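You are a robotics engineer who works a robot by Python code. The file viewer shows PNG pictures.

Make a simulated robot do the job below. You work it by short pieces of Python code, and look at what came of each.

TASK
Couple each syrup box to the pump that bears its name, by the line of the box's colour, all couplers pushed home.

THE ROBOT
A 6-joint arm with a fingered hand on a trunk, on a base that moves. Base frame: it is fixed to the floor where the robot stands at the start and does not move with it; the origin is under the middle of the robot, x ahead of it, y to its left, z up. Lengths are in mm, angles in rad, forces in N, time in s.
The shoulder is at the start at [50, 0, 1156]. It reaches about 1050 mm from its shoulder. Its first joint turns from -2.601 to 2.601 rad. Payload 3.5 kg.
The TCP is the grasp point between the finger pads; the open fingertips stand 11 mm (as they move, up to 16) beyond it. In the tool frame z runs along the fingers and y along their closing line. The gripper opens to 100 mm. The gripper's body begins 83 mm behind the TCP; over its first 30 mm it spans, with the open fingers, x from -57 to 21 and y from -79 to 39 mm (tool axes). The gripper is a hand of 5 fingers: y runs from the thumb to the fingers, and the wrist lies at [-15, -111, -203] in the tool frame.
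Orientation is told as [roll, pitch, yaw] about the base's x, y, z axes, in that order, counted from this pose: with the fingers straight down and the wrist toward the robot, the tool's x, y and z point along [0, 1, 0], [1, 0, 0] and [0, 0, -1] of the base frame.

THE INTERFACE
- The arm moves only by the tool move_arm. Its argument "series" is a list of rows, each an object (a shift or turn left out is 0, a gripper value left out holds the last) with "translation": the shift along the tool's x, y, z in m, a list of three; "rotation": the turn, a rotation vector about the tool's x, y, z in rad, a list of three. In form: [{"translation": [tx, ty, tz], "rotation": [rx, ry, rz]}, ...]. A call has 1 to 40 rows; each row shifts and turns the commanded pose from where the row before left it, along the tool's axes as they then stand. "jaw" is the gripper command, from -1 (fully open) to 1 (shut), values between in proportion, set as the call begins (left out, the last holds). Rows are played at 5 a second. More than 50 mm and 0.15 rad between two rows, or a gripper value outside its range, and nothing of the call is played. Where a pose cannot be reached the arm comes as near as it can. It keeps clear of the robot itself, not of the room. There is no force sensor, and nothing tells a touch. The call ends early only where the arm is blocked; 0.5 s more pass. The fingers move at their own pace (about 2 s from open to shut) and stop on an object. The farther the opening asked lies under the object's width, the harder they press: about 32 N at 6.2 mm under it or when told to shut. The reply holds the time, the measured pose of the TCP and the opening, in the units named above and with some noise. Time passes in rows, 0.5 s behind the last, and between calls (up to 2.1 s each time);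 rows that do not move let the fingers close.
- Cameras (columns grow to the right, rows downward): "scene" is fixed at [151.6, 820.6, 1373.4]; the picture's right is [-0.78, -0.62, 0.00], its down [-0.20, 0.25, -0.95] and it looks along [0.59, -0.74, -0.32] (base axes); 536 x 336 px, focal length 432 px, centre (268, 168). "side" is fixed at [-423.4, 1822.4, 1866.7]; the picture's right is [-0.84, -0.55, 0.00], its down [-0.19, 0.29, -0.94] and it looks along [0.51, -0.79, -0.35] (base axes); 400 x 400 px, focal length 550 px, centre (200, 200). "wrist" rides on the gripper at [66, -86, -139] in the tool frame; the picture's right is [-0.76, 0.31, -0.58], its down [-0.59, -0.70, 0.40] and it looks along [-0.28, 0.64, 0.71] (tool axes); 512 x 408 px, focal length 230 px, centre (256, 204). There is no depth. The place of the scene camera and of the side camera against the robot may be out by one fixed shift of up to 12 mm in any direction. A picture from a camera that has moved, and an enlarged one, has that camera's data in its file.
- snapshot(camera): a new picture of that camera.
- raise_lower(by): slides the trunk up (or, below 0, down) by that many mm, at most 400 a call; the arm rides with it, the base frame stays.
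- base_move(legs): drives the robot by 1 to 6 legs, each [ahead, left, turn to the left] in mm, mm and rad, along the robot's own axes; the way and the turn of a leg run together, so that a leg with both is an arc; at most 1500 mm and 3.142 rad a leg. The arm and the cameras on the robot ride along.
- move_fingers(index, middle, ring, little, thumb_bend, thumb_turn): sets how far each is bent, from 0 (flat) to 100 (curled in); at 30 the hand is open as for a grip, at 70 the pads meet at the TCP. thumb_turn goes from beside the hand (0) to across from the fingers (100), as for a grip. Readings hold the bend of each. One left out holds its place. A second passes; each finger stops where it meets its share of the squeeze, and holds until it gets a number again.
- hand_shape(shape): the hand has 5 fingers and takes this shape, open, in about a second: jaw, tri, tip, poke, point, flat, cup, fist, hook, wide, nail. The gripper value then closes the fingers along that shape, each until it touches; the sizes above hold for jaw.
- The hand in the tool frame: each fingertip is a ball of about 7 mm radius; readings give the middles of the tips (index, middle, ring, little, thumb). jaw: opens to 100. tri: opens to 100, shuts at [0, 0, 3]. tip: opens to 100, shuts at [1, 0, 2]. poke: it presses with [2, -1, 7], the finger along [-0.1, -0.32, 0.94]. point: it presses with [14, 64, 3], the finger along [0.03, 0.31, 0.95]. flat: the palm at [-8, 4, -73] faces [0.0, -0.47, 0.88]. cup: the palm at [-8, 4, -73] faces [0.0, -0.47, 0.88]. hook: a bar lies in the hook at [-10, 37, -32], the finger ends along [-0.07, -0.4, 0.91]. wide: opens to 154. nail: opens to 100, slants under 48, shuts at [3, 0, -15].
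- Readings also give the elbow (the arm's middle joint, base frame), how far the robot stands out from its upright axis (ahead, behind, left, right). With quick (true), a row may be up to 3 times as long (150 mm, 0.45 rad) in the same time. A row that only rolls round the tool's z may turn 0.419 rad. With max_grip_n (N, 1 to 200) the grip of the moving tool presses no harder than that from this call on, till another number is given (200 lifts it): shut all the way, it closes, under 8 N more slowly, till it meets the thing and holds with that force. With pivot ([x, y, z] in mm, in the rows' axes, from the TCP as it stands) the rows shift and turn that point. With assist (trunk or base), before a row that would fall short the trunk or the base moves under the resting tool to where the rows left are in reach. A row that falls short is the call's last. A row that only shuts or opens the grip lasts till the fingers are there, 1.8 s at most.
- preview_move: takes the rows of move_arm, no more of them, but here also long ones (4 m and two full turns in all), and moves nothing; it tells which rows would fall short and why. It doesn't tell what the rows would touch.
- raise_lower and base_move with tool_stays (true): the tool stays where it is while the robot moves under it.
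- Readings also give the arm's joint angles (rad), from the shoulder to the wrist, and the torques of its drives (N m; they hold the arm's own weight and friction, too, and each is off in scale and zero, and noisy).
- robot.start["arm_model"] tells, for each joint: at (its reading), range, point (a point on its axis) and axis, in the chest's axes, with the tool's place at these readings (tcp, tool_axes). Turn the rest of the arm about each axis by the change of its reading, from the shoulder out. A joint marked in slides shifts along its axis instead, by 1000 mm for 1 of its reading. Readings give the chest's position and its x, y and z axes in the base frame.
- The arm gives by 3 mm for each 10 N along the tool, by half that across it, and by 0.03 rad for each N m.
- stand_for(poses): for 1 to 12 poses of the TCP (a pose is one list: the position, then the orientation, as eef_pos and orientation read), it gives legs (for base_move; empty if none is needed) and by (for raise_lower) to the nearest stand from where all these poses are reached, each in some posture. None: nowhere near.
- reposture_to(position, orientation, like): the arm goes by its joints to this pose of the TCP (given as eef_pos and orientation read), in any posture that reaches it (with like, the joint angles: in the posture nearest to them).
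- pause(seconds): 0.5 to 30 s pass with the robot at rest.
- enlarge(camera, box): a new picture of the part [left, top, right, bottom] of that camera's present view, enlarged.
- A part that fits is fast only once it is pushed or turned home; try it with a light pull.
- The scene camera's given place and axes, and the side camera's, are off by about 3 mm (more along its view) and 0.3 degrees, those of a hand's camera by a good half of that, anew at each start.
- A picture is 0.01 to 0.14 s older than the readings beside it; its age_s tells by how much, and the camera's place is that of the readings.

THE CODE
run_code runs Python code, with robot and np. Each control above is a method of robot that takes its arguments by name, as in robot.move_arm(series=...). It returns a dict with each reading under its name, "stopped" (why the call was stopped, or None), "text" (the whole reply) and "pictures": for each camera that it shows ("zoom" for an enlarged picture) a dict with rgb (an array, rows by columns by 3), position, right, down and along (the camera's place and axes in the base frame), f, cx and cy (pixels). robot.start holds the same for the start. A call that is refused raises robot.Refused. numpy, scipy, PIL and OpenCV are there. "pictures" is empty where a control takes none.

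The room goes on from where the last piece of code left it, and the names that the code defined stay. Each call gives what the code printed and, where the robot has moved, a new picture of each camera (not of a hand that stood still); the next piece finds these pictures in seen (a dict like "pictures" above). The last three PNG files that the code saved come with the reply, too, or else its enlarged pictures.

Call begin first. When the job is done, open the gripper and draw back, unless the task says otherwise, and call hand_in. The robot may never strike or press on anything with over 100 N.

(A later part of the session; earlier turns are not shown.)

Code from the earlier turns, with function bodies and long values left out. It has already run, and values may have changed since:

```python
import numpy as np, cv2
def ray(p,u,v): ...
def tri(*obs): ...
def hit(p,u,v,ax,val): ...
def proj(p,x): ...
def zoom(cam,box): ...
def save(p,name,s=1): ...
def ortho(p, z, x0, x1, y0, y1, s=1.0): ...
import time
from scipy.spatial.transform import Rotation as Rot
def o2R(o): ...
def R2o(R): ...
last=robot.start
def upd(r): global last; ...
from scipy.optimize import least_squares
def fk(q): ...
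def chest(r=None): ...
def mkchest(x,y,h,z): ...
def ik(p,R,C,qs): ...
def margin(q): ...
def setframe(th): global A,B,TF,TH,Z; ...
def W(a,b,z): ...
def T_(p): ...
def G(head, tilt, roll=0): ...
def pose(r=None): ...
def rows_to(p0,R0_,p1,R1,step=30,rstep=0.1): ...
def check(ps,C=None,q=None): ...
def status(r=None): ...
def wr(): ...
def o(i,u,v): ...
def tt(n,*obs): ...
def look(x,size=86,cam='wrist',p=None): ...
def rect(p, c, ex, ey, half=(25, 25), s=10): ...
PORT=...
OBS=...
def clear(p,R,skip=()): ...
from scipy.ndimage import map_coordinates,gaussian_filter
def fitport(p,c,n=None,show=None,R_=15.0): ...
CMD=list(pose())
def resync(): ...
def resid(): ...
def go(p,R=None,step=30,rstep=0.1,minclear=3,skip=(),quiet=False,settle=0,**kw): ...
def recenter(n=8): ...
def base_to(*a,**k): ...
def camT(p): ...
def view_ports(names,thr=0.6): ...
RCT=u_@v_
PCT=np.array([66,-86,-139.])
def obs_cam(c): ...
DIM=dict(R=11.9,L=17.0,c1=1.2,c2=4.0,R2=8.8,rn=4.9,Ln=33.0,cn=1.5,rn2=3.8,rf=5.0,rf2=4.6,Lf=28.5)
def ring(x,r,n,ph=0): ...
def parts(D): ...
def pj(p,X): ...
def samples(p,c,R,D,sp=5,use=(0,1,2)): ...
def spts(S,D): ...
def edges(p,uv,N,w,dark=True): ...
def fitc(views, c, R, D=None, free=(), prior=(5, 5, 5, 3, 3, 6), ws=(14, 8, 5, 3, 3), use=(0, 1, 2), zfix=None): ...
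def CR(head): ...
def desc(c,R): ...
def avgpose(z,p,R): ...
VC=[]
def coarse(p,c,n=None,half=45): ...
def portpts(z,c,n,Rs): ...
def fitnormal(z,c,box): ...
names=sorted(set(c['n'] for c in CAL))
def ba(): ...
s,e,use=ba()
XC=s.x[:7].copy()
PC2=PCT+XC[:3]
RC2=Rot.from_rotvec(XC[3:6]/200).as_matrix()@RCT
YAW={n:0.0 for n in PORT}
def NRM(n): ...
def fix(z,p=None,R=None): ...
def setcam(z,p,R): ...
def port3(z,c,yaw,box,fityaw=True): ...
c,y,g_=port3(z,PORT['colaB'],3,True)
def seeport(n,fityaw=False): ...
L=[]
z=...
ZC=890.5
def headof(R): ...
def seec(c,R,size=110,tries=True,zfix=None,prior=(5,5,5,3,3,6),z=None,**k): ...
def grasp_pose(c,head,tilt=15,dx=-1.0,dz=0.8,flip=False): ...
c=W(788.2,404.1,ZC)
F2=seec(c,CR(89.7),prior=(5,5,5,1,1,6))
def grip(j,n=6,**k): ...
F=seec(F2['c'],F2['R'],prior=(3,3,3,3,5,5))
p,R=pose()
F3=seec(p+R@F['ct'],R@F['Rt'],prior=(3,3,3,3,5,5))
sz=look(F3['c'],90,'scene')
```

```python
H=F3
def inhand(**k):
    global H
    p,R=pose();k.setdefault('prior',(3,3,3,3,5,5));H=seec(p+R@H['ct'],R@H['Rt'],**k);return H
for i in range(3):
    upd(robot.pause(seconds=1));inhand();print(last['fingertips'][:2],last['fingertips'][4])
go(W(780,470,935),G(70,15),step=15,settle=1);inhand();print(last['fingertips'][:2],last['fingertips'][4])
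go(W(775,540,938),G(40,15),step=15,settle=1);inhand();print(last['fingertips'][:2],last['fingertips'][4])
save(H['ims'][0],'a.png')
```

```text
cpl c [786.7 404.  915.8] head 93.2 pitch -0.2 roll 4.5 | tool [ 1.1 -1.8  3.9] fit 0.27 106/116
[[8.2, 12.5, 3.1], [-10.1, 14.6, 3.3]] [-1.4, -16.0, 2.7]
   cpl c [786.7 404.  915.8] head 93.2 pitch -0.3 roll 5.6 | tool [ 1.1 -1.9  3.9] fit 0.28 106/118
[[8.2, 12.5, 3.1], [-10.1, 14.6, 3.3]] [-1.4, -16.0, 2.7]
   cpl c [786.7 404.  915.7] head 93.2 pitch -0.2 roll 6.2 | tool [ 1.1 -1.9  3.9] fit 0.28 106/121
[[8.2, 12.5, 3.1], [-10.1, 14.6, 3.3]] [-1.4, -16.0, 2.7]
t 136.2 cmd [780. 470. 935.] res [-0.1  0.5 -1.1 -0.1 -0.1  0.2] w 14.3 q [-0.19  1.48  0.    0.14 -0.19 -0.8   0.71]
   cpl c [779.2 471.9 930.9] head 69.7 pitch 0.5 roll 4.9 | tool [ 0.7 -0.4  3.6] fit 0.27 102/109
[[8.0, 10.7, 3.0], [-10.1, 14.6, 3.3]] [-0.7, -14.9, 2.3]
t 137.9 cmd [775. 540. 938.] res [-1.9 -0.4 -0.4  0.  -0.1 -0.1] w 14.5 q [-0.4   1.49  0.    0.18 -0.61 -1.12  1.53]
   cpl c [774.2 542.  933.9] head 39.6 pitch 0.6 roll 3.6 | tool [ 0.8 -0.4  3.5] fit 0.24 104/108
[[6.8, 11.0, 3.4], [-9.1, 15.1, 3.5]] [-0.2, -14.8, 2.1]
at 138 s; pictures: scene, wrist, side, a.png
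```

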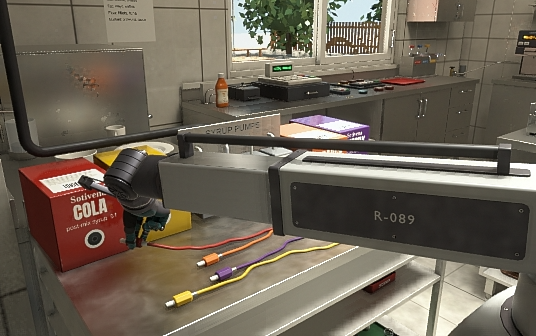

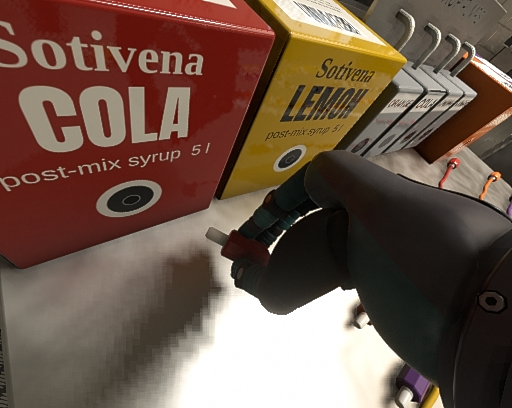

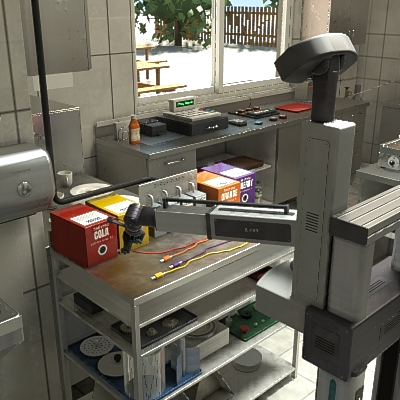

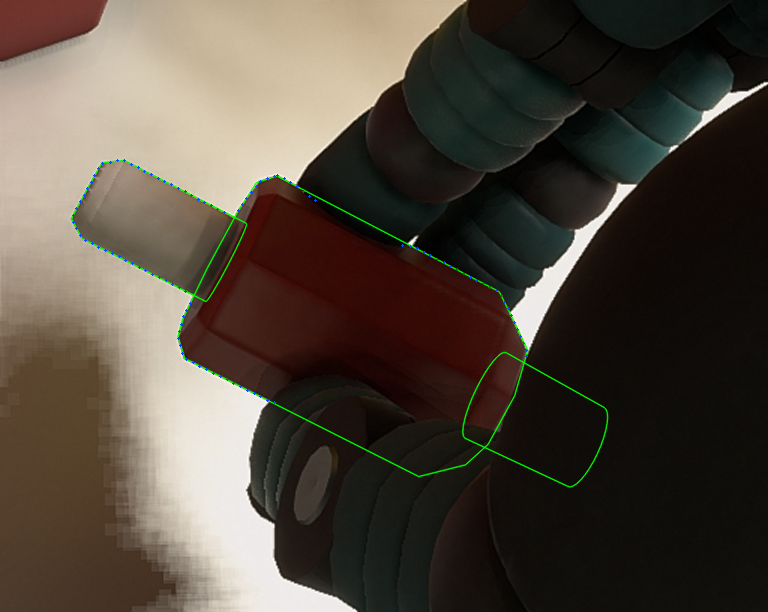

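```python
p,R=pose();z=zoom('scene',[60,130,200,260]);im=cv2.resize(z['rgb'],None,fx=2,fy=2,interpolation=cv2.INTER_CUBIC)
z2=zoom('side',[95,190,175,270]);im2=cv2.resize(z2['rgb'],None,fx=2,fy=2,interpolation=cv2.INTER_CUBIC)
for zz,ii in ((z,im),(z2,im2)):
    for k in (-45,0,45):
        u=proj(zz,p+R@(PC2+RC2[:,0]*k))*2;cv2.circle(ii,(int(u[0]),int(u[1])),4,(0,255,0),-1)
    u=proj(zz,H['c']+H['R'][:,0]*32.7)*2;cv2.circle(ii,(int(u[0]),int(u[1])),4,(0,255,255),-1)
    u=proj(zz,PORT['colaB'])*2;cv2.circle(ii,(int(u[0]),int(u[1])),4,(0,255,255),-1)
save(im,'a.png');save(im2,'b.png')
```

```text
at 138 s; pictures: a.png, b.png
```

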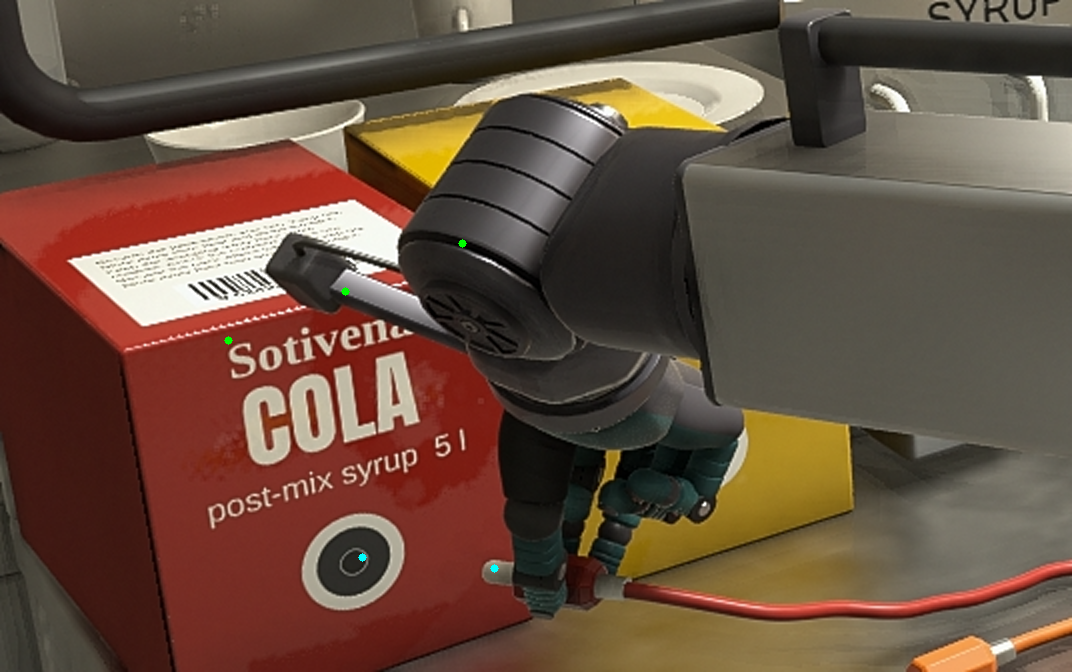

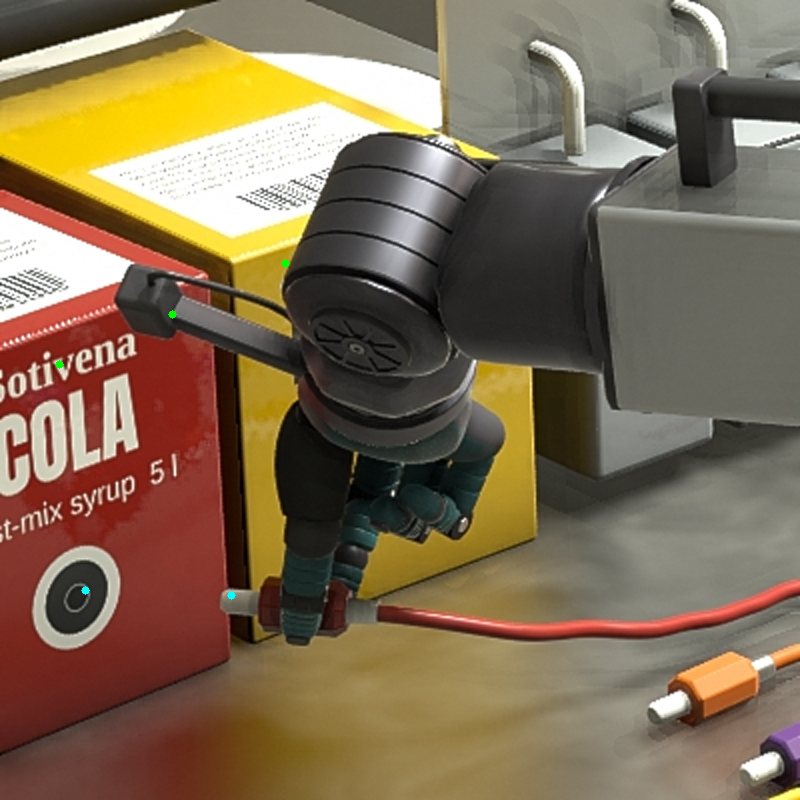

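```python
def align_R(n,Rb):
    a=Rb@H['Rt'][:,0];v=np.cross(a,n);s=np.linalg.norm(v)
    return Rot.from_rotvec(v/max(s,1e-9)*np.arctan2(s,a@n)).as_matrix()@Rb
def ins_pose(name,gap,tilt=15,port=None):
    n=NRM(name);R=align_R(n,G(YAW[name],tilt));pt=PORT[name] if port is None else port
    return pt-n*gap-R@(H['ct']+H['Rt'][:,0]*DIM['Ln']),R
def both(name,show=True):
    p,R=pose();full=wr()
    zc=fix(look(p+R@(H['ct']+H['Rt'][:,0]*8),100,p=full));inhand(z=zc)
    zp=setcam(look(PORT[name],86,p=full),zc['tp'],zc['tR'])
    c,y,g_=port3(zp,PORT[name],YAW[name],name[-1]=='B',False)
    n=NRM(name);lat=np.cross(Z,n);tip=H['c']+H['R'][:,0]*DIM['Ln'];d=c-tip
    print('   port',T_(c).round(1),'good %.2f'%g_,'| port-tip: gap %.1f left %.2f up %.2f'%(d@n,d@lat,d[2]))
    if show: save(np.hstack([H['ims'][0],cv2.resize(zp['rgb'],None,fx=1.5,fy=1.5)]),'a.png')
    return c,np.array([d@n,d@lat,d[2]]),g_
p,R=ins_pose('colaB',35);go(p,R,step=15,settle=2)
c,d,g_=both('colaB')
save(zoom('scene',[0,130,420,336]),'b.png',2)
```

```text
t 140.0 cmd [771.  599.3 938.8] res [ 0.4 -0.5 -1.1 -0.1  0.1 -0.1] w 14.2 q [-0.52  1.5   0.    0.28 -0.68 -1.61  2.14]
   cpl c [771.8 599.7 933.7] head 2.6 pitch 0.9 roll 3.3 | tool [ 0.1 -0.2  4.1] fit 0.24 114/117
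   port [839.7 603.4 935. ] good 1.00 | port-tip: gap 35.3 left 0.47 up 0.71
at 142 s; pictures: scene, wrist, side, a.png, b.png
```

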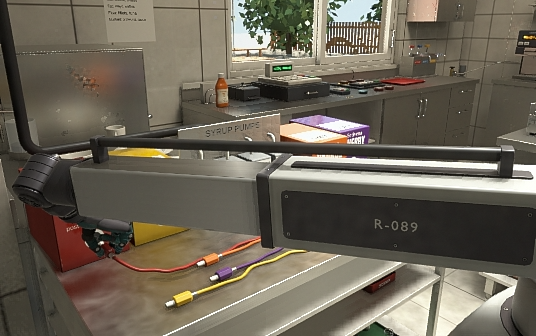

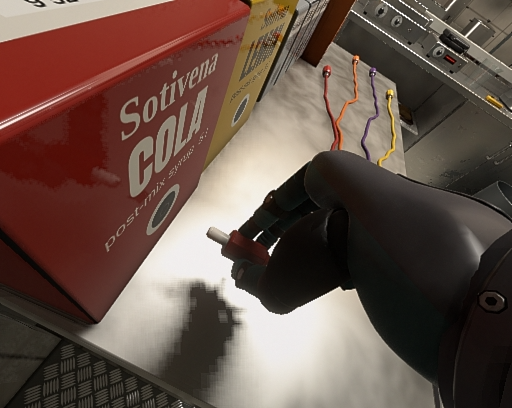

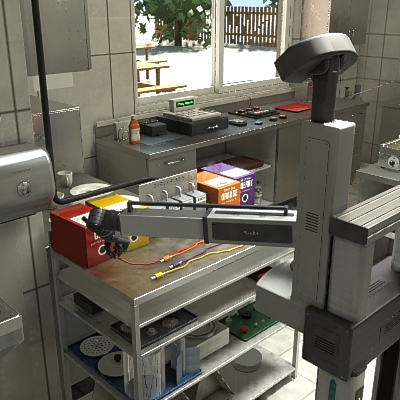

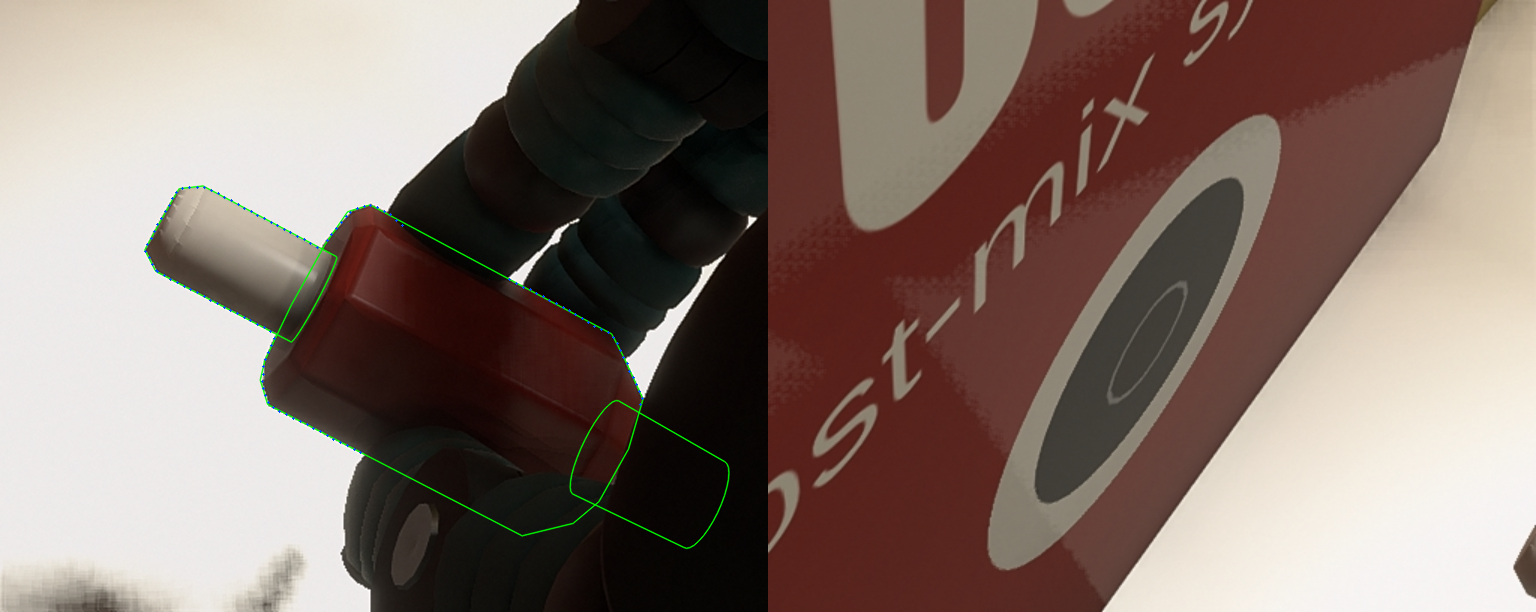

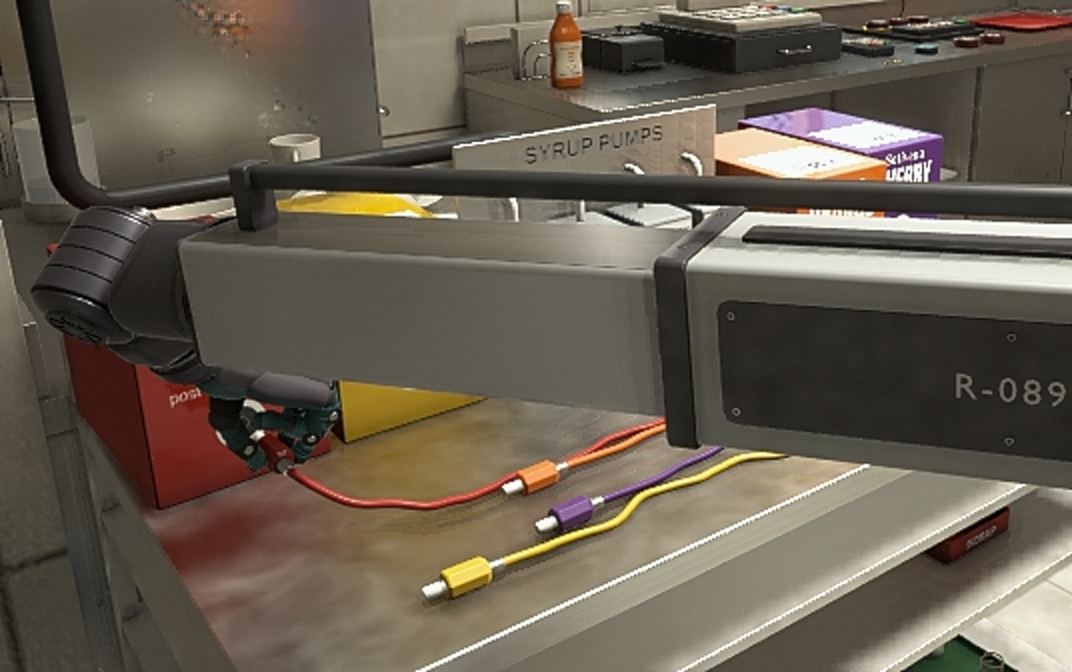

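```python
def nudge(name,fwd,left=0,up=0,step=6,**k):
    n=NRM(name);return go(CMD[0]+n*fwd+np.cross(Z,n)*left+Z*up,step=step,settle=1,minclear=-5,**k)
nudge('colaB',d[0]-14,d[1],d[2]);c,d,g_=both('colaB')
i1=cv2.imread('a.png')[...,::-1].copy()
nudge('colaB',d[0]-3,0.7*d[1],0.7*d[2]);c,d,g_=both('colaB');save(i1,'b.png')
```

```text
t 143.5 cmd [792.3 600.9 939.5] res [ 0.7  0.5 -1.6 -0.1  0.1 -0.1] w 14.5 q [-0.51  1.5   0.    0.3  -0.68 -1.61  2.13]
   cpl c [794.2 601.4 934.2] head 6.1 pitch 4.5 roll 2.4 | tool [ 0.9 -0.7  4.2] fit 0.24 112/116
   port [840.4 603.6 935.3] good 0.97 | port-tip: gap 13.7 left -2.00 up -1.47
t 146.6 cmd [803.  600.  938.5] res [ 1.  -0.7 -1.4 -0.1  0.1 -0.1] w 12.4 q [-0.51  1.5   0.    0.3  -0.68 -1.6   2.12]
   cpl c [805.7 600.5 932.9] head -0.1 pitch 8.1 roll 3.4 | tool [ 1.6 -0.7  4.6] fit 0.26 115/120
   port [838.5 616.1 958.7] good 0.22 | port-tip: gap 1.2 left 15.63 up 21.21
at 148 s; pictures: scene, wrist, side, a.png, b.png
```

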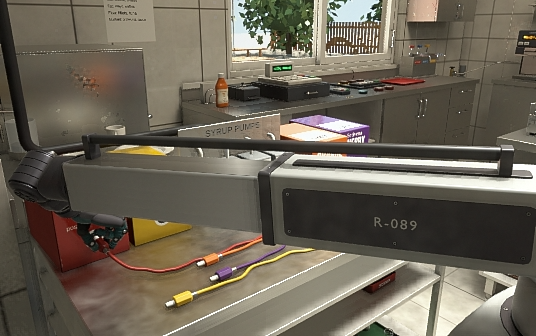

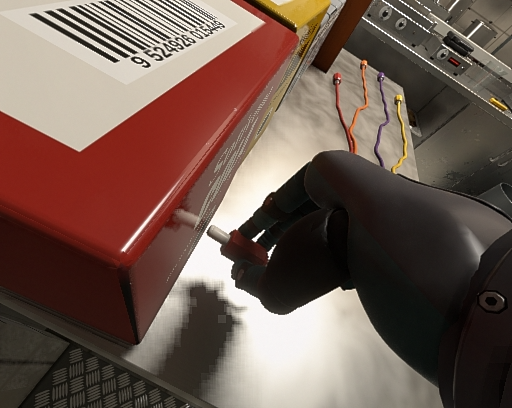

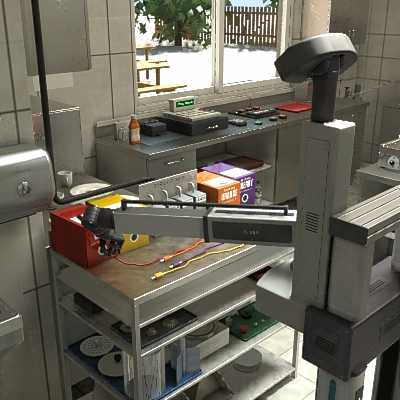

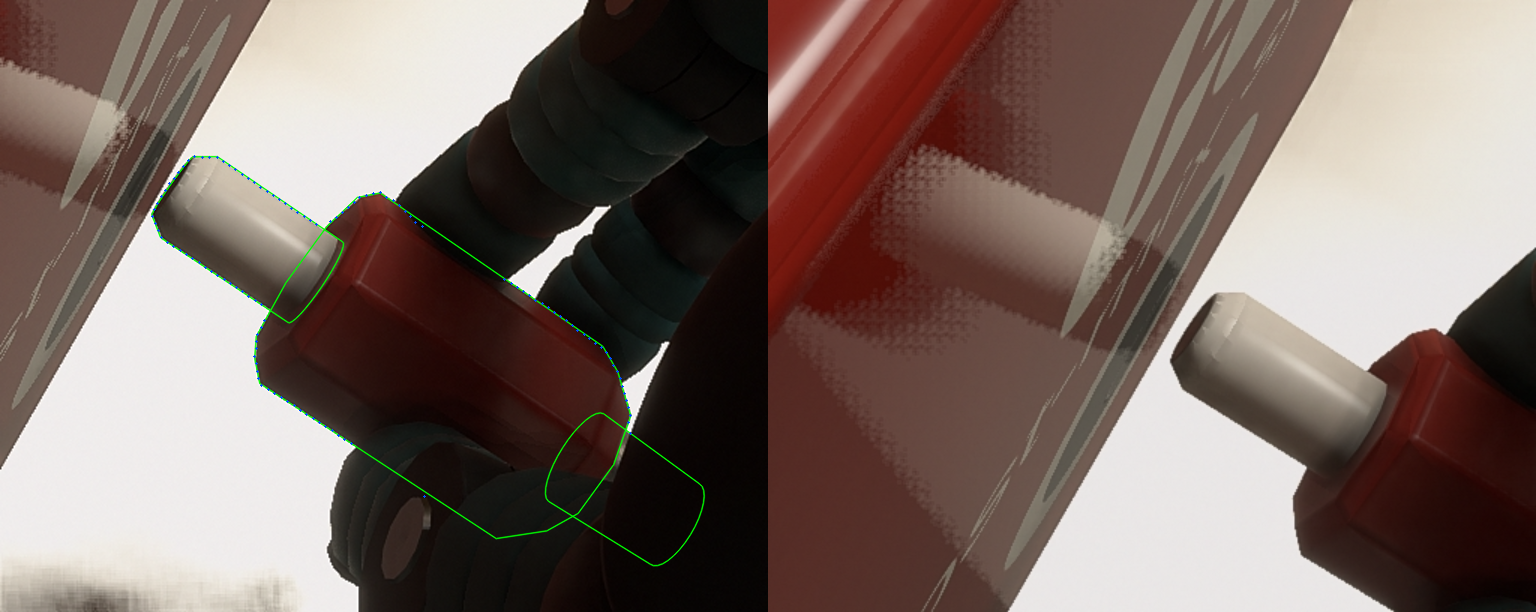

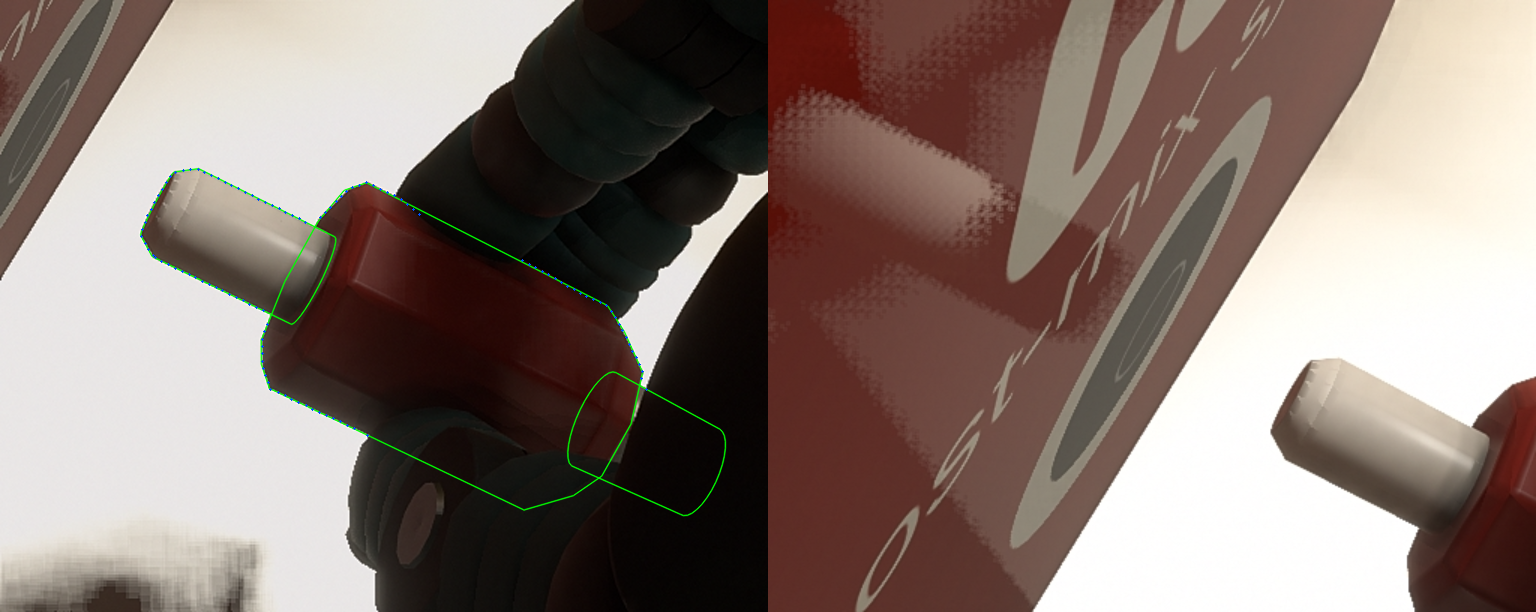

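```python
def ft(): 
    f=last['fingertips'];print('      tips',f[0],f[1],f[4],last['bend'],last['grip_width'])
nudge('colaB',-20);inhand();ft()
for i in range(3):
    upd(robot.move_arm(series=[{}]));print('zero row',last['clock']);inhand();ft()
for i in range(2):
    upd(robot.pause(seconds=0.5));print('pause',last['clock']);inhand();ft()
for s_ in (1,-1,1,-1):
    nudge('colaB',3*s_);inhand();ft()
```

```text
t 150.2 cmd [783.  599.  938.5] res [-0.1 -2.1 -0.7 -0.1  0.1 -0.1] w 11.0 q [-0.52  1.5   0.    0.29 -0.68 -1.61  2.13]
   cpl c [783.4 597.7 932.8] head 12.3 pitch 7.2 roll 1.6 | tool [-0.3 -0.3  4.6] fit 0.23 92/104
      tips [8.3, 9.8, 2.3] [-7.8, 14.0, 2.7] [-4.9, -15.2, 1.5] [67.0, 66.0, 100.0, 100.0, 65.0, 100.0] 11.0
zero row 150.8
   cpl c [784.6 597.4 933.1] head 9.0 pitch 8.2 roll 1.4 | tool [0.9 0.  4.6] fit 0.24 98/109
      tips [8.8, 11.1, 3.3] [-7.8, 14.0, 2.7] [-2.6, -15.3, 3.4] [67.0, 67.0, 100.0, 100.0, 65.0, 100.0] 13.2
zero row 151.1
   cpl c [784.8 597.7 933.2] head 8.9 pitch 8.2 roll 1.2 | tool [ 1.  -0.2  4.6] fit 0.24 95/104
      tips [8.8, 11.1, 3.3] [-7.7, 11.6, 1.8] [-2.6, -15.3, 3.4] [67.0, 67.0, 100.0, 100.0, 65.0, 100.0] 10.5
zero row 151.5
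   cpl c [784.7 597.9 933.1] head 8.8 pitch 8.0 roll 1.5 | tool [ 1.  -0.4  4.7] fit 0.21 96/105
      tips [8.8, 11.1, 3.3] [-7.7, 11.6, 1.8] [-2.6, -15.3, 3.4] [67.0, 67.0, 100.0, 100.0, 65.0, 100.0] 10.5
pause 152.0
   cpl c [785.8 598.2 933.4] head 6.5 pitch 8.8 roll 1.5 | tool [ 2.1 -0.7  4.7] fit 0.21 96/105
      tips [8.8, 11.1, 3.3] [-7.7, 11.6, 1.8] [-0.1, -15.0, 2.4] [67.0, 68.0, 100.0, 100.0, 65.0, 100.0] 9.8
pause 153.5
   cpl c [786.2 597.2 933.5] head -1.4 pitch 10.1 roll 4.7 | tool [2.5 0.3 4.7] fit 0.28 99/115
      tips [8.2, 13.6, 3.3] [-9.1, 11.9, 2.6] [2.2, -14.5, 3.6] [65.0, 68.0, 100.0, 100.0, 64.0, 100.0] 11.7
t 155.3 cmd [786.  599.2 938.5] res [ 0.5 -1.2 -0.8 -0.1  0.1 -0.1] w 11.6 q [-0.52  1.5   0.    0.29 -0.68 -1.61  2.13]
   cpl c [787.7 598.1 933.1] head 6.1 pitch 10.7 roll 3.3 | tool [ 0.4 -0.4  5.1] fit 0.24 92/108
      tips [5.7, 11.5, 2.3] [-9.1, 11.9, 2.6] [-1.9, -14.8, 2.9] [66.0, 67.0, 100.0, 100.0, 65.0, 100.0] 11.6
t 156.3 cmd [783.  599.  938.5] res [ 0.2 -1.2 -0.8 -0.1  0.1 -0.2] w 10.9 q [-0.52  1.5   0.    0.29 -0.68 -1.61  2.13]
   cpl c [783.8 598.8 933.1] head 9.1 pitch 11.3 roll 1.9 | tool [ 0.1 -0.6  5.1] fit 0.21 95/106
      tips [6.1, 11.0, 2.9] [-7.4, 12.3, 3.3] [-3.0, -15.1, 2.1] [67.0, 66.0, 100.0, 100.0, 65.0, 100.0] 10.9
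t 157.6 cmd [786.  599.2 938.5] res [ 0.3 -0.   0.6 -0.   0.1 -0.1] w 11.5 q [-0.52  1.5   0.    0.29 -0.68 -1.61  2.13]
   cpl c [787.9 599.1 934.4] head 7.7 pitch 11.3 roll 1.9 | tool [ 0.8 -0.7  4.9] fit 0.22 96/105
      tips [6.1, 11.0, 2.9] [-9.0, 11.9, 2.1] [-1.1, -14.4, 2.7] [67.0, 67.0, 100.0, 100.0, 65.0, 100.0] 11.5
t 158.2 cmd [783.  599.  938.5] res [-0.  -0.   0.5 -0.   0.  -0.1] w 11.6 q [-0.52  1.5   0.    0.29 -0.68 -1.61  2.13]
   cpl c [784.  599.7 934.5] head 7.5 pitch 11.5 roll 2.0 | tool [ 0.9 -0.7  4.9] fit 0.22 96/107
      tips [6.1, 11.0, 2.9] [-7.4, 12.3, 2.7] [-1.0, -16.2, 3.3] [67.0, 67.0, 100.0, 100.0, 65.0, 100.0] 11.6
at 158 s; pictures: scene, wrist, side, 338_zoom.png, 341_zoom.png, 344_zoom.png
```

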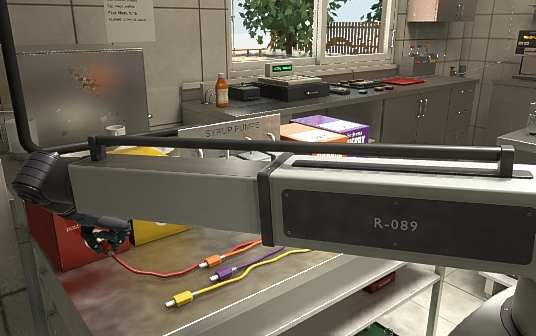

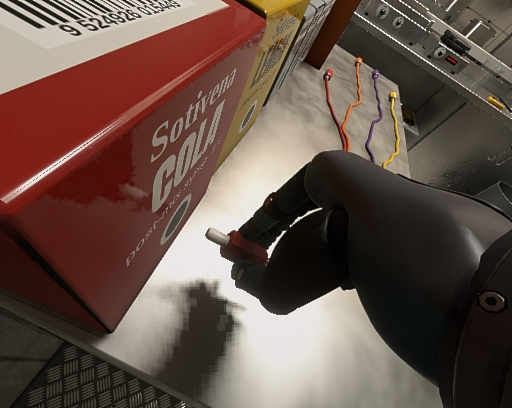

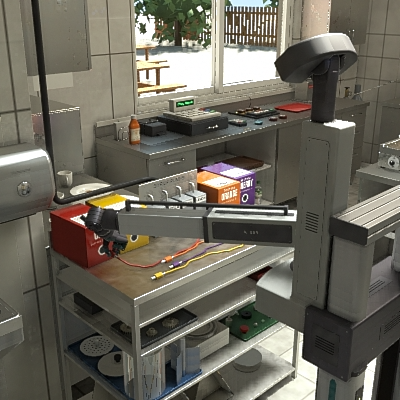

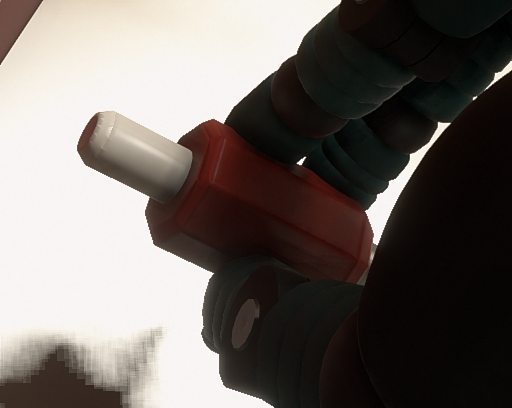

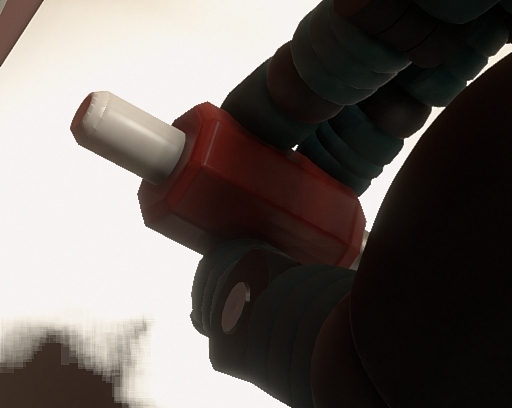

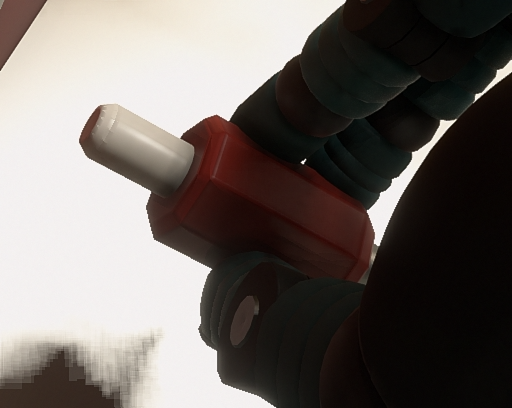

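```python
nudge('colaB',-15)
upd(robot.move_arm(series=[{}]*4,max_grip_n=14));inhand();ft()
for i in range(5):
    upd(robot.pause(seconds=0.7));print('pause',last['clock']);inhand();ft()
for s_ in (1,-1,1,-1):
    nudge('colaB',3*s_);inhand();ft()
save(H['ims'][0],'a.png')
```

```text
t 159.0 cmd [768.  598.3 938.5] res [ 0.6 -0.9 -0.6 -0.   0.  -0.1] w 11.6 q [-0.53  1.5   0.    0.27 -0.68 -1.61  2.14]
   cpl c [771.1 598.2 933.5] head 6.3 pitch 13.6 roll 2.4 | tool [ 2.  -0.6  5.3] fit 0.24 101/111
      tips [9.3, 12.2, 3.5] [-9.2, 12.5, 3.4] [-0.1, -16.3, 3.4] [66.0, 65.0, 100.0, 100.0, 64.0, 100.0] 12.6
pause 161.9
   cpl c [771.  597.8 933.3] head 6.3 pitch 14.2 roll 2.5 | tool [ 2.1 -0.6  5.2] fit 0.24 100/109
      tips [9.3, 12.2, 3.5] [-9.6, 14.3, 4.0] [-0.1, -16.3, 3.4] [66.0, 65.0, 100.0, 100.0, 64.0, 100.0] 12.4
pause 162.6
   cpl c [771.1 597.8 933.3] head 6.4 pitch 14.4 roll 2.6 | tool [ 2.1 -0.6  5.3] fit 0.25 100/109
      tips [9.3, 12.2, 3.5] [-9.6, 14.3, 4.0] [-0.1, -16.3, 3.4] [66.0, 65.0, 100.0, 100.0, 64.0, 100.0] 12.4
pause 163.3
   cpl c [771.  597.8 933.3] head 6.3 pitch 14.3 roll 2.8 | tool [ 2.1 -0.6  5.3] fit 0.24 102/113
      tips [9.3, 12.2, 3.5] [-9.6, 14.3, 4.0] [-0.1, -16.3, 3.4] [66.0, 65.0, 100.0, 100.0, 64.0, 100.0] 12.4
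pause 164.0
   cpl c [771.1 597.8 933.3] head 6.4 pitch 14.4 roll 2.8 | tool [ 2.1 -0.6  5.3] fit 0.25 99/108
      tips [9.3, 12.2, 3.5] [-9.6, 14.3, 4.0] [-0.1, -16.3, 3.4] [66.0, 65.0, 100.0, 100.0, 64.0, 100.0] 12.4
pause 164.7
   cpl c [771.1 597.8 933.3] head 6.4 pitch 14.4 roll 2.6 | tool [ 2.1 -0.6  5.3] fit 0.25 100/109
      tips [9.3, 12.2, 3.5] [-9.6, 14.3, 4.0] [-0.1, -16.3, 3.4] [66.0, 65.0, 100.0, 100.0, 64.0, 100.0] 12.4
t 165.2 cmd [771.  598.4 938.5] res [-0.1 -0.  -1.7 -0.   0.1 -0.1] w 12.3 q [-0.52  1.5   0.    0.28 -0.68 -1.61  2.14]
   cpl c [773.5 599.2 932.8] head 7.1 pitch 14.4 roll 2.6 | tool [ 2.  -0.6  5.4] fit 0.22 101/113
      tips [9.3, 12.2, 3.5] [-8.1, 14.3, 4.5] [-0.1, -16.3, 3.4] [66.0, 65.0, 100.0, 100.0, 64.0, 100.0] 12.3
t 165.7 cmd [768.  598.3 938.5] res [ 0.5 -1.2 -0.  -0.   0.  -0.1] w 12.1 q [-0.53  1.5   0.    0.27 -0.68 -1.61  2.14]
   cpl c [770.5 597.8 932.8] head 8.2 pitch 14.6 roll 1.9 | tool [ 1.8 -0.6  5.5] fit 0.24 101/112
      tips [9.3, 12.2, 3.5] [-8.1, 14.3, 4.5] [-0.1, -16.3, 3.4] [66.0, 65.0, 100.0, 100.0, 64.0, 100.0] 12.1
t 166.2 cmd [771.  598.4 938.5] res [ 0.1 -1.1  1.2 -0.   0.1 -0.1] w 12.1 q [-0.52  1.5   0.    0.28 -0.68 -1.61  2.13]
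   cpl c [773.8 598.3 933.9] head 8.4 pitch 14.6 roll 1.5 | tool [ 1.9 -0.6  5.4] fit 0.23 100/110
      tips [9.3, 12.2, 3.5] [-8.1, 14.3, 4.5] [-0.1, -16.3, 3.4] [66.0, 65.0, 100.0, 100.0, 64.0, 100.0] 12.1
t 166.8 cmd [768.  598.3 938.5] res [-0.2 -1.5 -1.  -0.   0.  -0.1] w 12.1 q [-0.52  1.5   0.    0.27 -0.68 -1.61  2.14]
   cpl c [770.7 598.  932.4] head 8.3 pitch 14.6 roll 1.7 | tool [ 1.8 -0.5  5.6] fit 0.25 99/111
      tips [9.3, 12.2, 3.5] [-8.1, 14.3, 4.5] [-0.1, -16.3, 3.4] [66.0, 65.0, 100.0, 100.0, 64.0, 100.0] 12.1
at 167 s; pictures: scene, wrist, side, a.png
```

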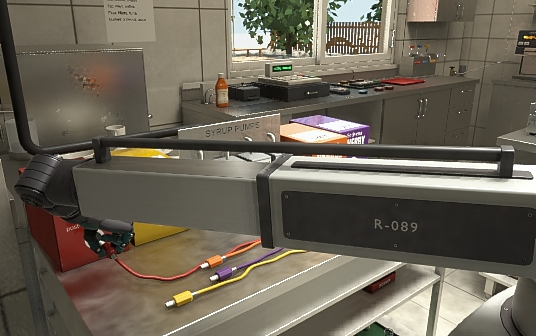

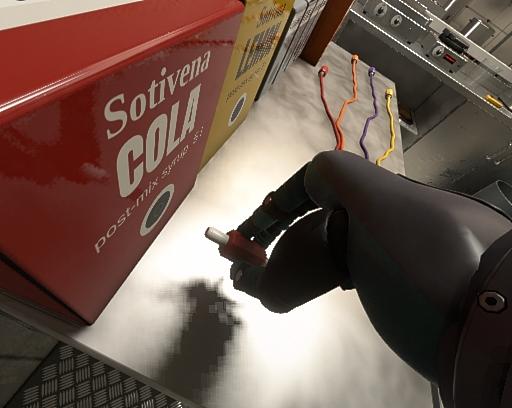

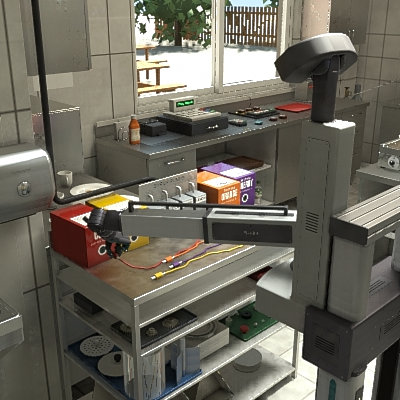

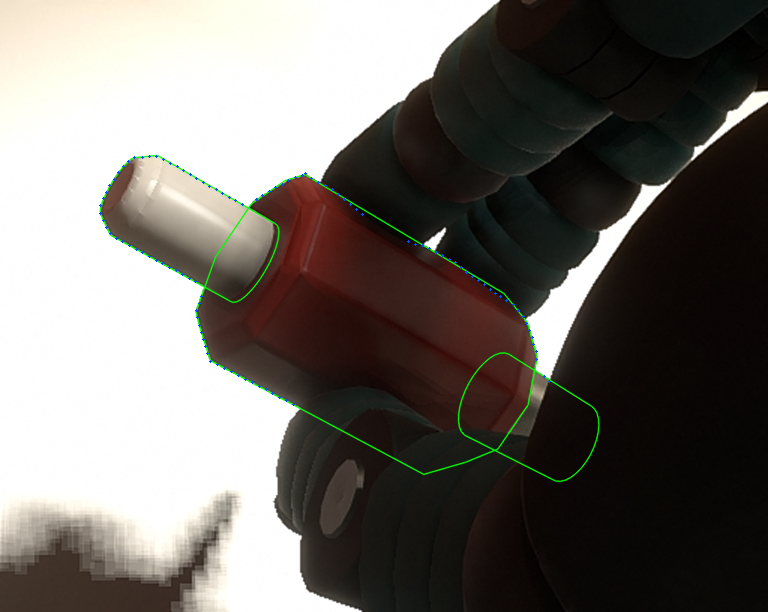

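```python
R=G(15,15);go(W(770,590,915),R,step=10,settle=1);inhand()
go(W(770,590,895.5),R,step=5,settle=2);inhand(prior=(3,3,3,3,12,5));i0=H['ims'][0]
grip(0.4,5);inhand(prior=(4,4,4,3,12,12));i1=H['ims'][0]
grip(0.2,5);inhand(prior=(4,4,4,3,12,12))
save(np.hstack([i0,i1]),'a.png');save(H['ims'][0],'b.png')
```

```text
t 167.8 cmd [770. 590. 915.] res [ 0.1 -0.4  0.3  0.1  0.3 -0.1] w 12.2 q [-0.51  1.47  0.    0.25 -0.69 -1.44  1.99]
   cpl c [772.6 591.3 910.6] head 18.8 pitch 14.4 roll 1.9 | tool [ 2.3 -0.7  5.2] fit 0.23 100/111
t 169.5 cmd [770.  590.  895.5] res [ 0.8 -1.6  1.4  0.1  0.3 -0.1] w 14.8 q [-0.51  1.44  0.    0.25 -0.69 -1.42  2.01]
   cpl c [773.1 590.  893.2] head 16.7 pitch 7.4 roll 3.2 | tool [ 2.2 -0.5  4.4] fit 0.24 98/112
   grip 30.2 [[8.7, 22.5, 3.9], [-8.6, 22.4, 4.1]] [0.1, -22.8, 3.0] [58.0, 58.0, 94.0, 96.0, 58.0, 100.0] res [ 0.4 -0.1  0.5  0.1  0.3 -0.1]
   cpl c [772.9 593.6 896.9] head 22.0 pitch 14.5 roll -0.2 | tool [ 4.3 -3.2  0.4] fit 0.92 34/67
   grip 38.9 [[8.8, 27.3, 3.2], [-8.0, 27.1, 3.6]] [0.3, -28.4, 2.8] [54.0, 54.0, 93.0, 96.0, 55.0, 100.0] res [ 0.4 -0.2  0.4  0.1  0.3 -0.1]
   cpl c [772.7 594.3 897.7] head 19.1 pitch 3.2 roll 0.5 | tool [ 4.4 -4.  -0.6] fit 0.59 25/41
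at 173 s; pictures: scene, wrist, side, a.png, b.png
```

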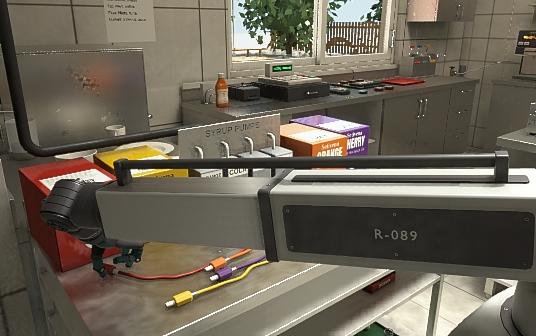

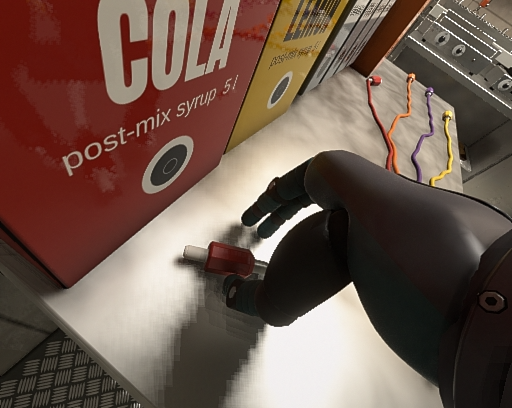

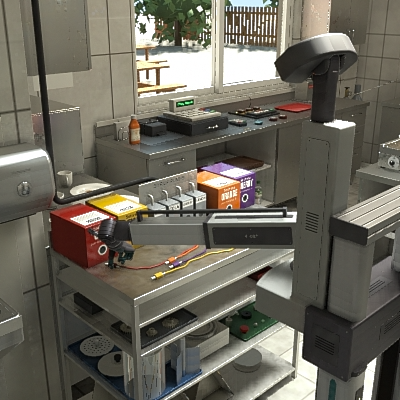

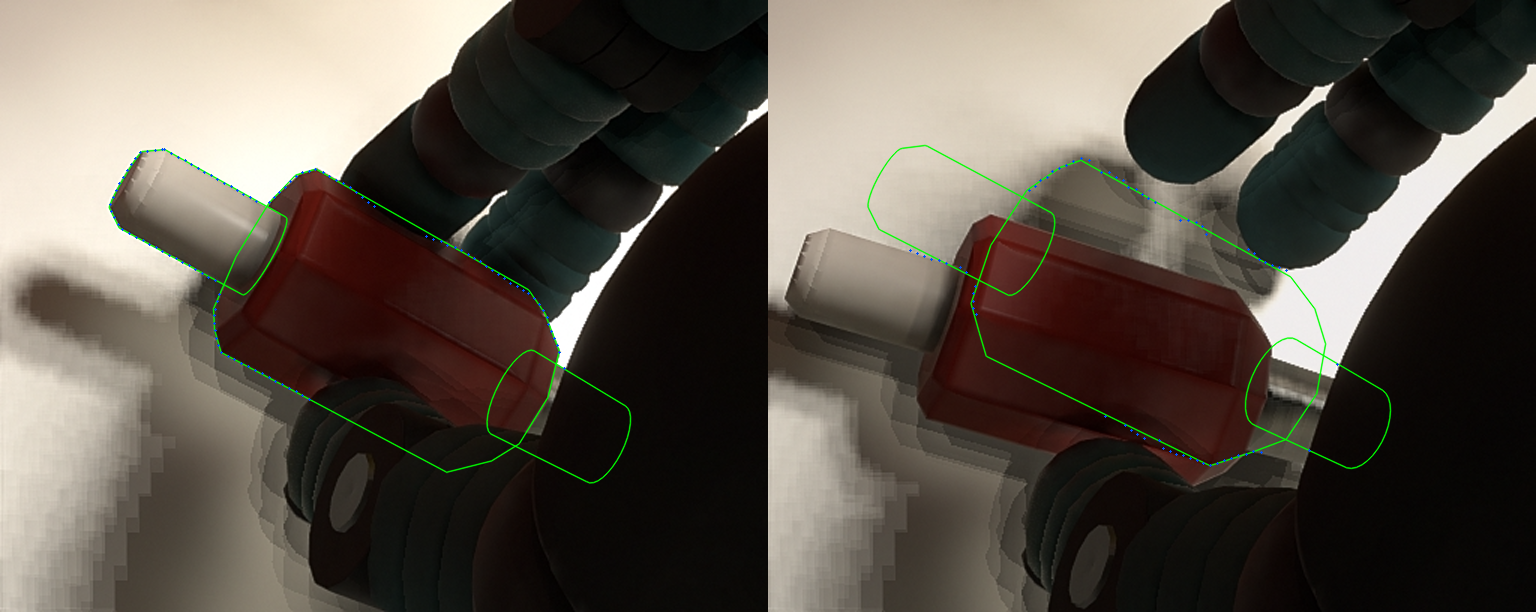

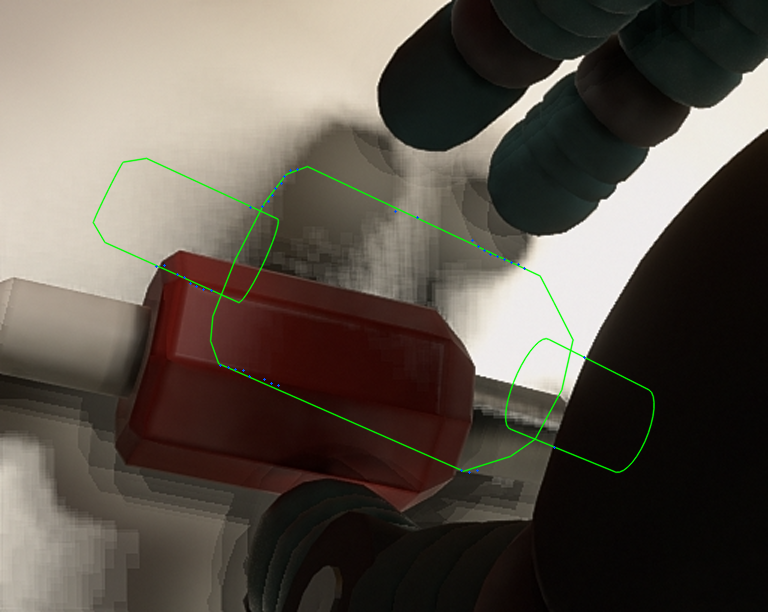

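```python
def cmask(rgb,col):
    h=cv2.cvtColor(rgb,cv2.COLOR_RGB2HSV).astype(int);hh,s,v=h[...,0],h[...,1],h[...,2]
    if col=='red': m=((hh<6)|(hh>170))&(s>110)&(v>25)
    elif col=='orange': m=(hh>=6)&(hh<17)&(s>150)&(v>40)
    elif col=='yellow': m=(hh>=17)&(hh<34)&(s>150)&(v>40)
    else: m=(hh>125)&(hh<168)&(s>60)&(v>20)
    return m
def findc(col,c,head,rad=15,dh=40,size=140,z=None,zc=None):
    z=z or fix(look(c,size));c=np.array(c,float);c[2]=zc or ZC
    k=4;m=cv2.resize(cmask(z['rgb'],col).astype(np.float32),None,fx=1/k,fy=1/k,interpolation=cv2.INTER_AREA)
    PS=parts(DIM);cand=[]
    for h in np.arange(head-dh,head+dh+1,8):
        R=CR(h)
        for da in np.arange(-rad,rad+1,2.5):
            for db in np.arange(-rad,rad+1,2.5):
                cc=c+A*da+B*db;u=pj(z,cc+PS[1]@R.T)/k;M=np.zeros(m.shape,np.uint8);cv2.fillConvexPoly(M,cv2.convexHull(u.astype(np.int32)),1)
                un=pj(z,cc+PS[0][::4]@R.T)/k;M2=np.zeros(m.shape,np.uint8);cv2.fillConvexPoly(M2,cv2.convexHull(un.astype(np.int32)),1)
                cand.append(((m[M>0]-0.3).sum()-m[(M2>0)&(M==0)].sum(),cc,h))
    cand.sort(key=lambda t:-t[0]);best=None
    for sc_,cc,h in cand[:5]:
        for ws in [(20,14,8,5,3,3)]:
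            try: F=fitc([z],cc,CR(h),prior=(6,6,3,2,1.5,10),ws=ws)
            except Exception: continue
            if best is None or F['n']>best['n']: best=F
    F=best;F['z']=z;F['ct']=z['tR'].T@(F['c']-z['tp']);F['Rt']=z['tR'].T@F['R']
    print('   found',desc(F['c'],F['R']),'| tool',F['ct'].round(1),'fit %.2f %d/%d'%(F['med'],F['n'],F['N']));return F
t=time.time();F=findc('red',W(778,600,ZC),35);print(time.time()-t);save(F['ims'][0],'a.png')
```

```text
found c [776.3 603.7 891. ] head 29.7 pitch -0.5 roll 0.1 | tool [  8.5 -12.1   7.4] fit 0.29 118/133
4.034149646759033
at 173 s; pictures: a.png
```

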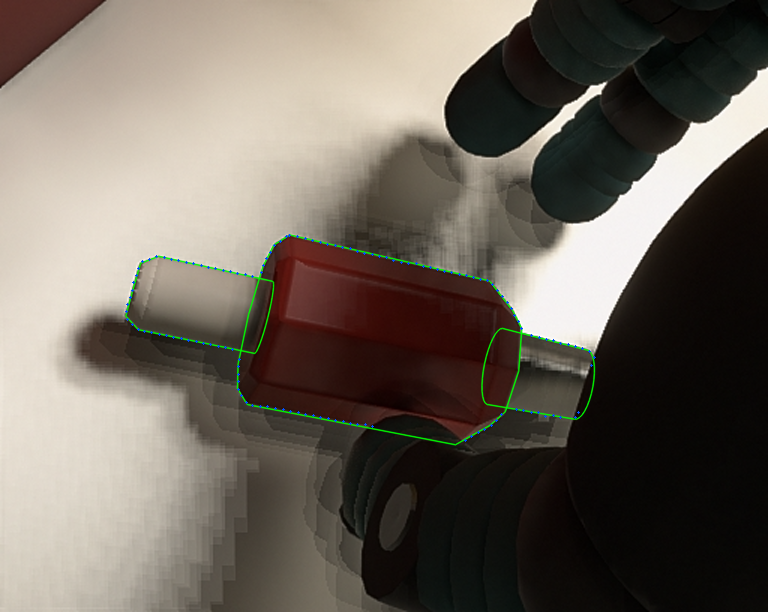

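```python
for i in range(4):
    p,R=grasp_pose(np.r_[F['c'][:2],ZC],headof(F['R']),dz=1.2)
    go(p,R,step=6,rstep=0.06,settle=2)
    c0=F['c'];F=findc('red',F['c'],headof(F['R'])+8,rad=10,dh=16)
    if np.linalg.norm((F['c']-c0)[:2])<1.8: break
save(F['ims'][0],'a.png')
```

```text
t 174.9 cmd [775.3 602.7 895. ] res [ 0.4 -0.  -0.6 -0.3  0.1  0.2] w 38.9 q [-0.5   1.43  0.    0.23 -0.68 -1.24  1.8 ]
   found c [780.  618.8 890.5] head 40.3 pitch -0.7 roll 0.1 | tool [ 11.1 -12.3   6.9] fit 0.34 133/144
t 176.2 cmd [779.2 617.6 895. ] res [ 0.7 -0.   0.5 -0.3  0.2 -0.3] w 40.4 q [-0.5   1.43  0.    0.22 -0.65 -1.13  1.65]
   found c [780.2 618.8 890.3] head 40.3 pitch -0.1 roll 0.7 | tool [ 0.4 -0.   5.1] fit 0.26 111/119
at 176 s; pictures: scene, wrist, side, a.png
```

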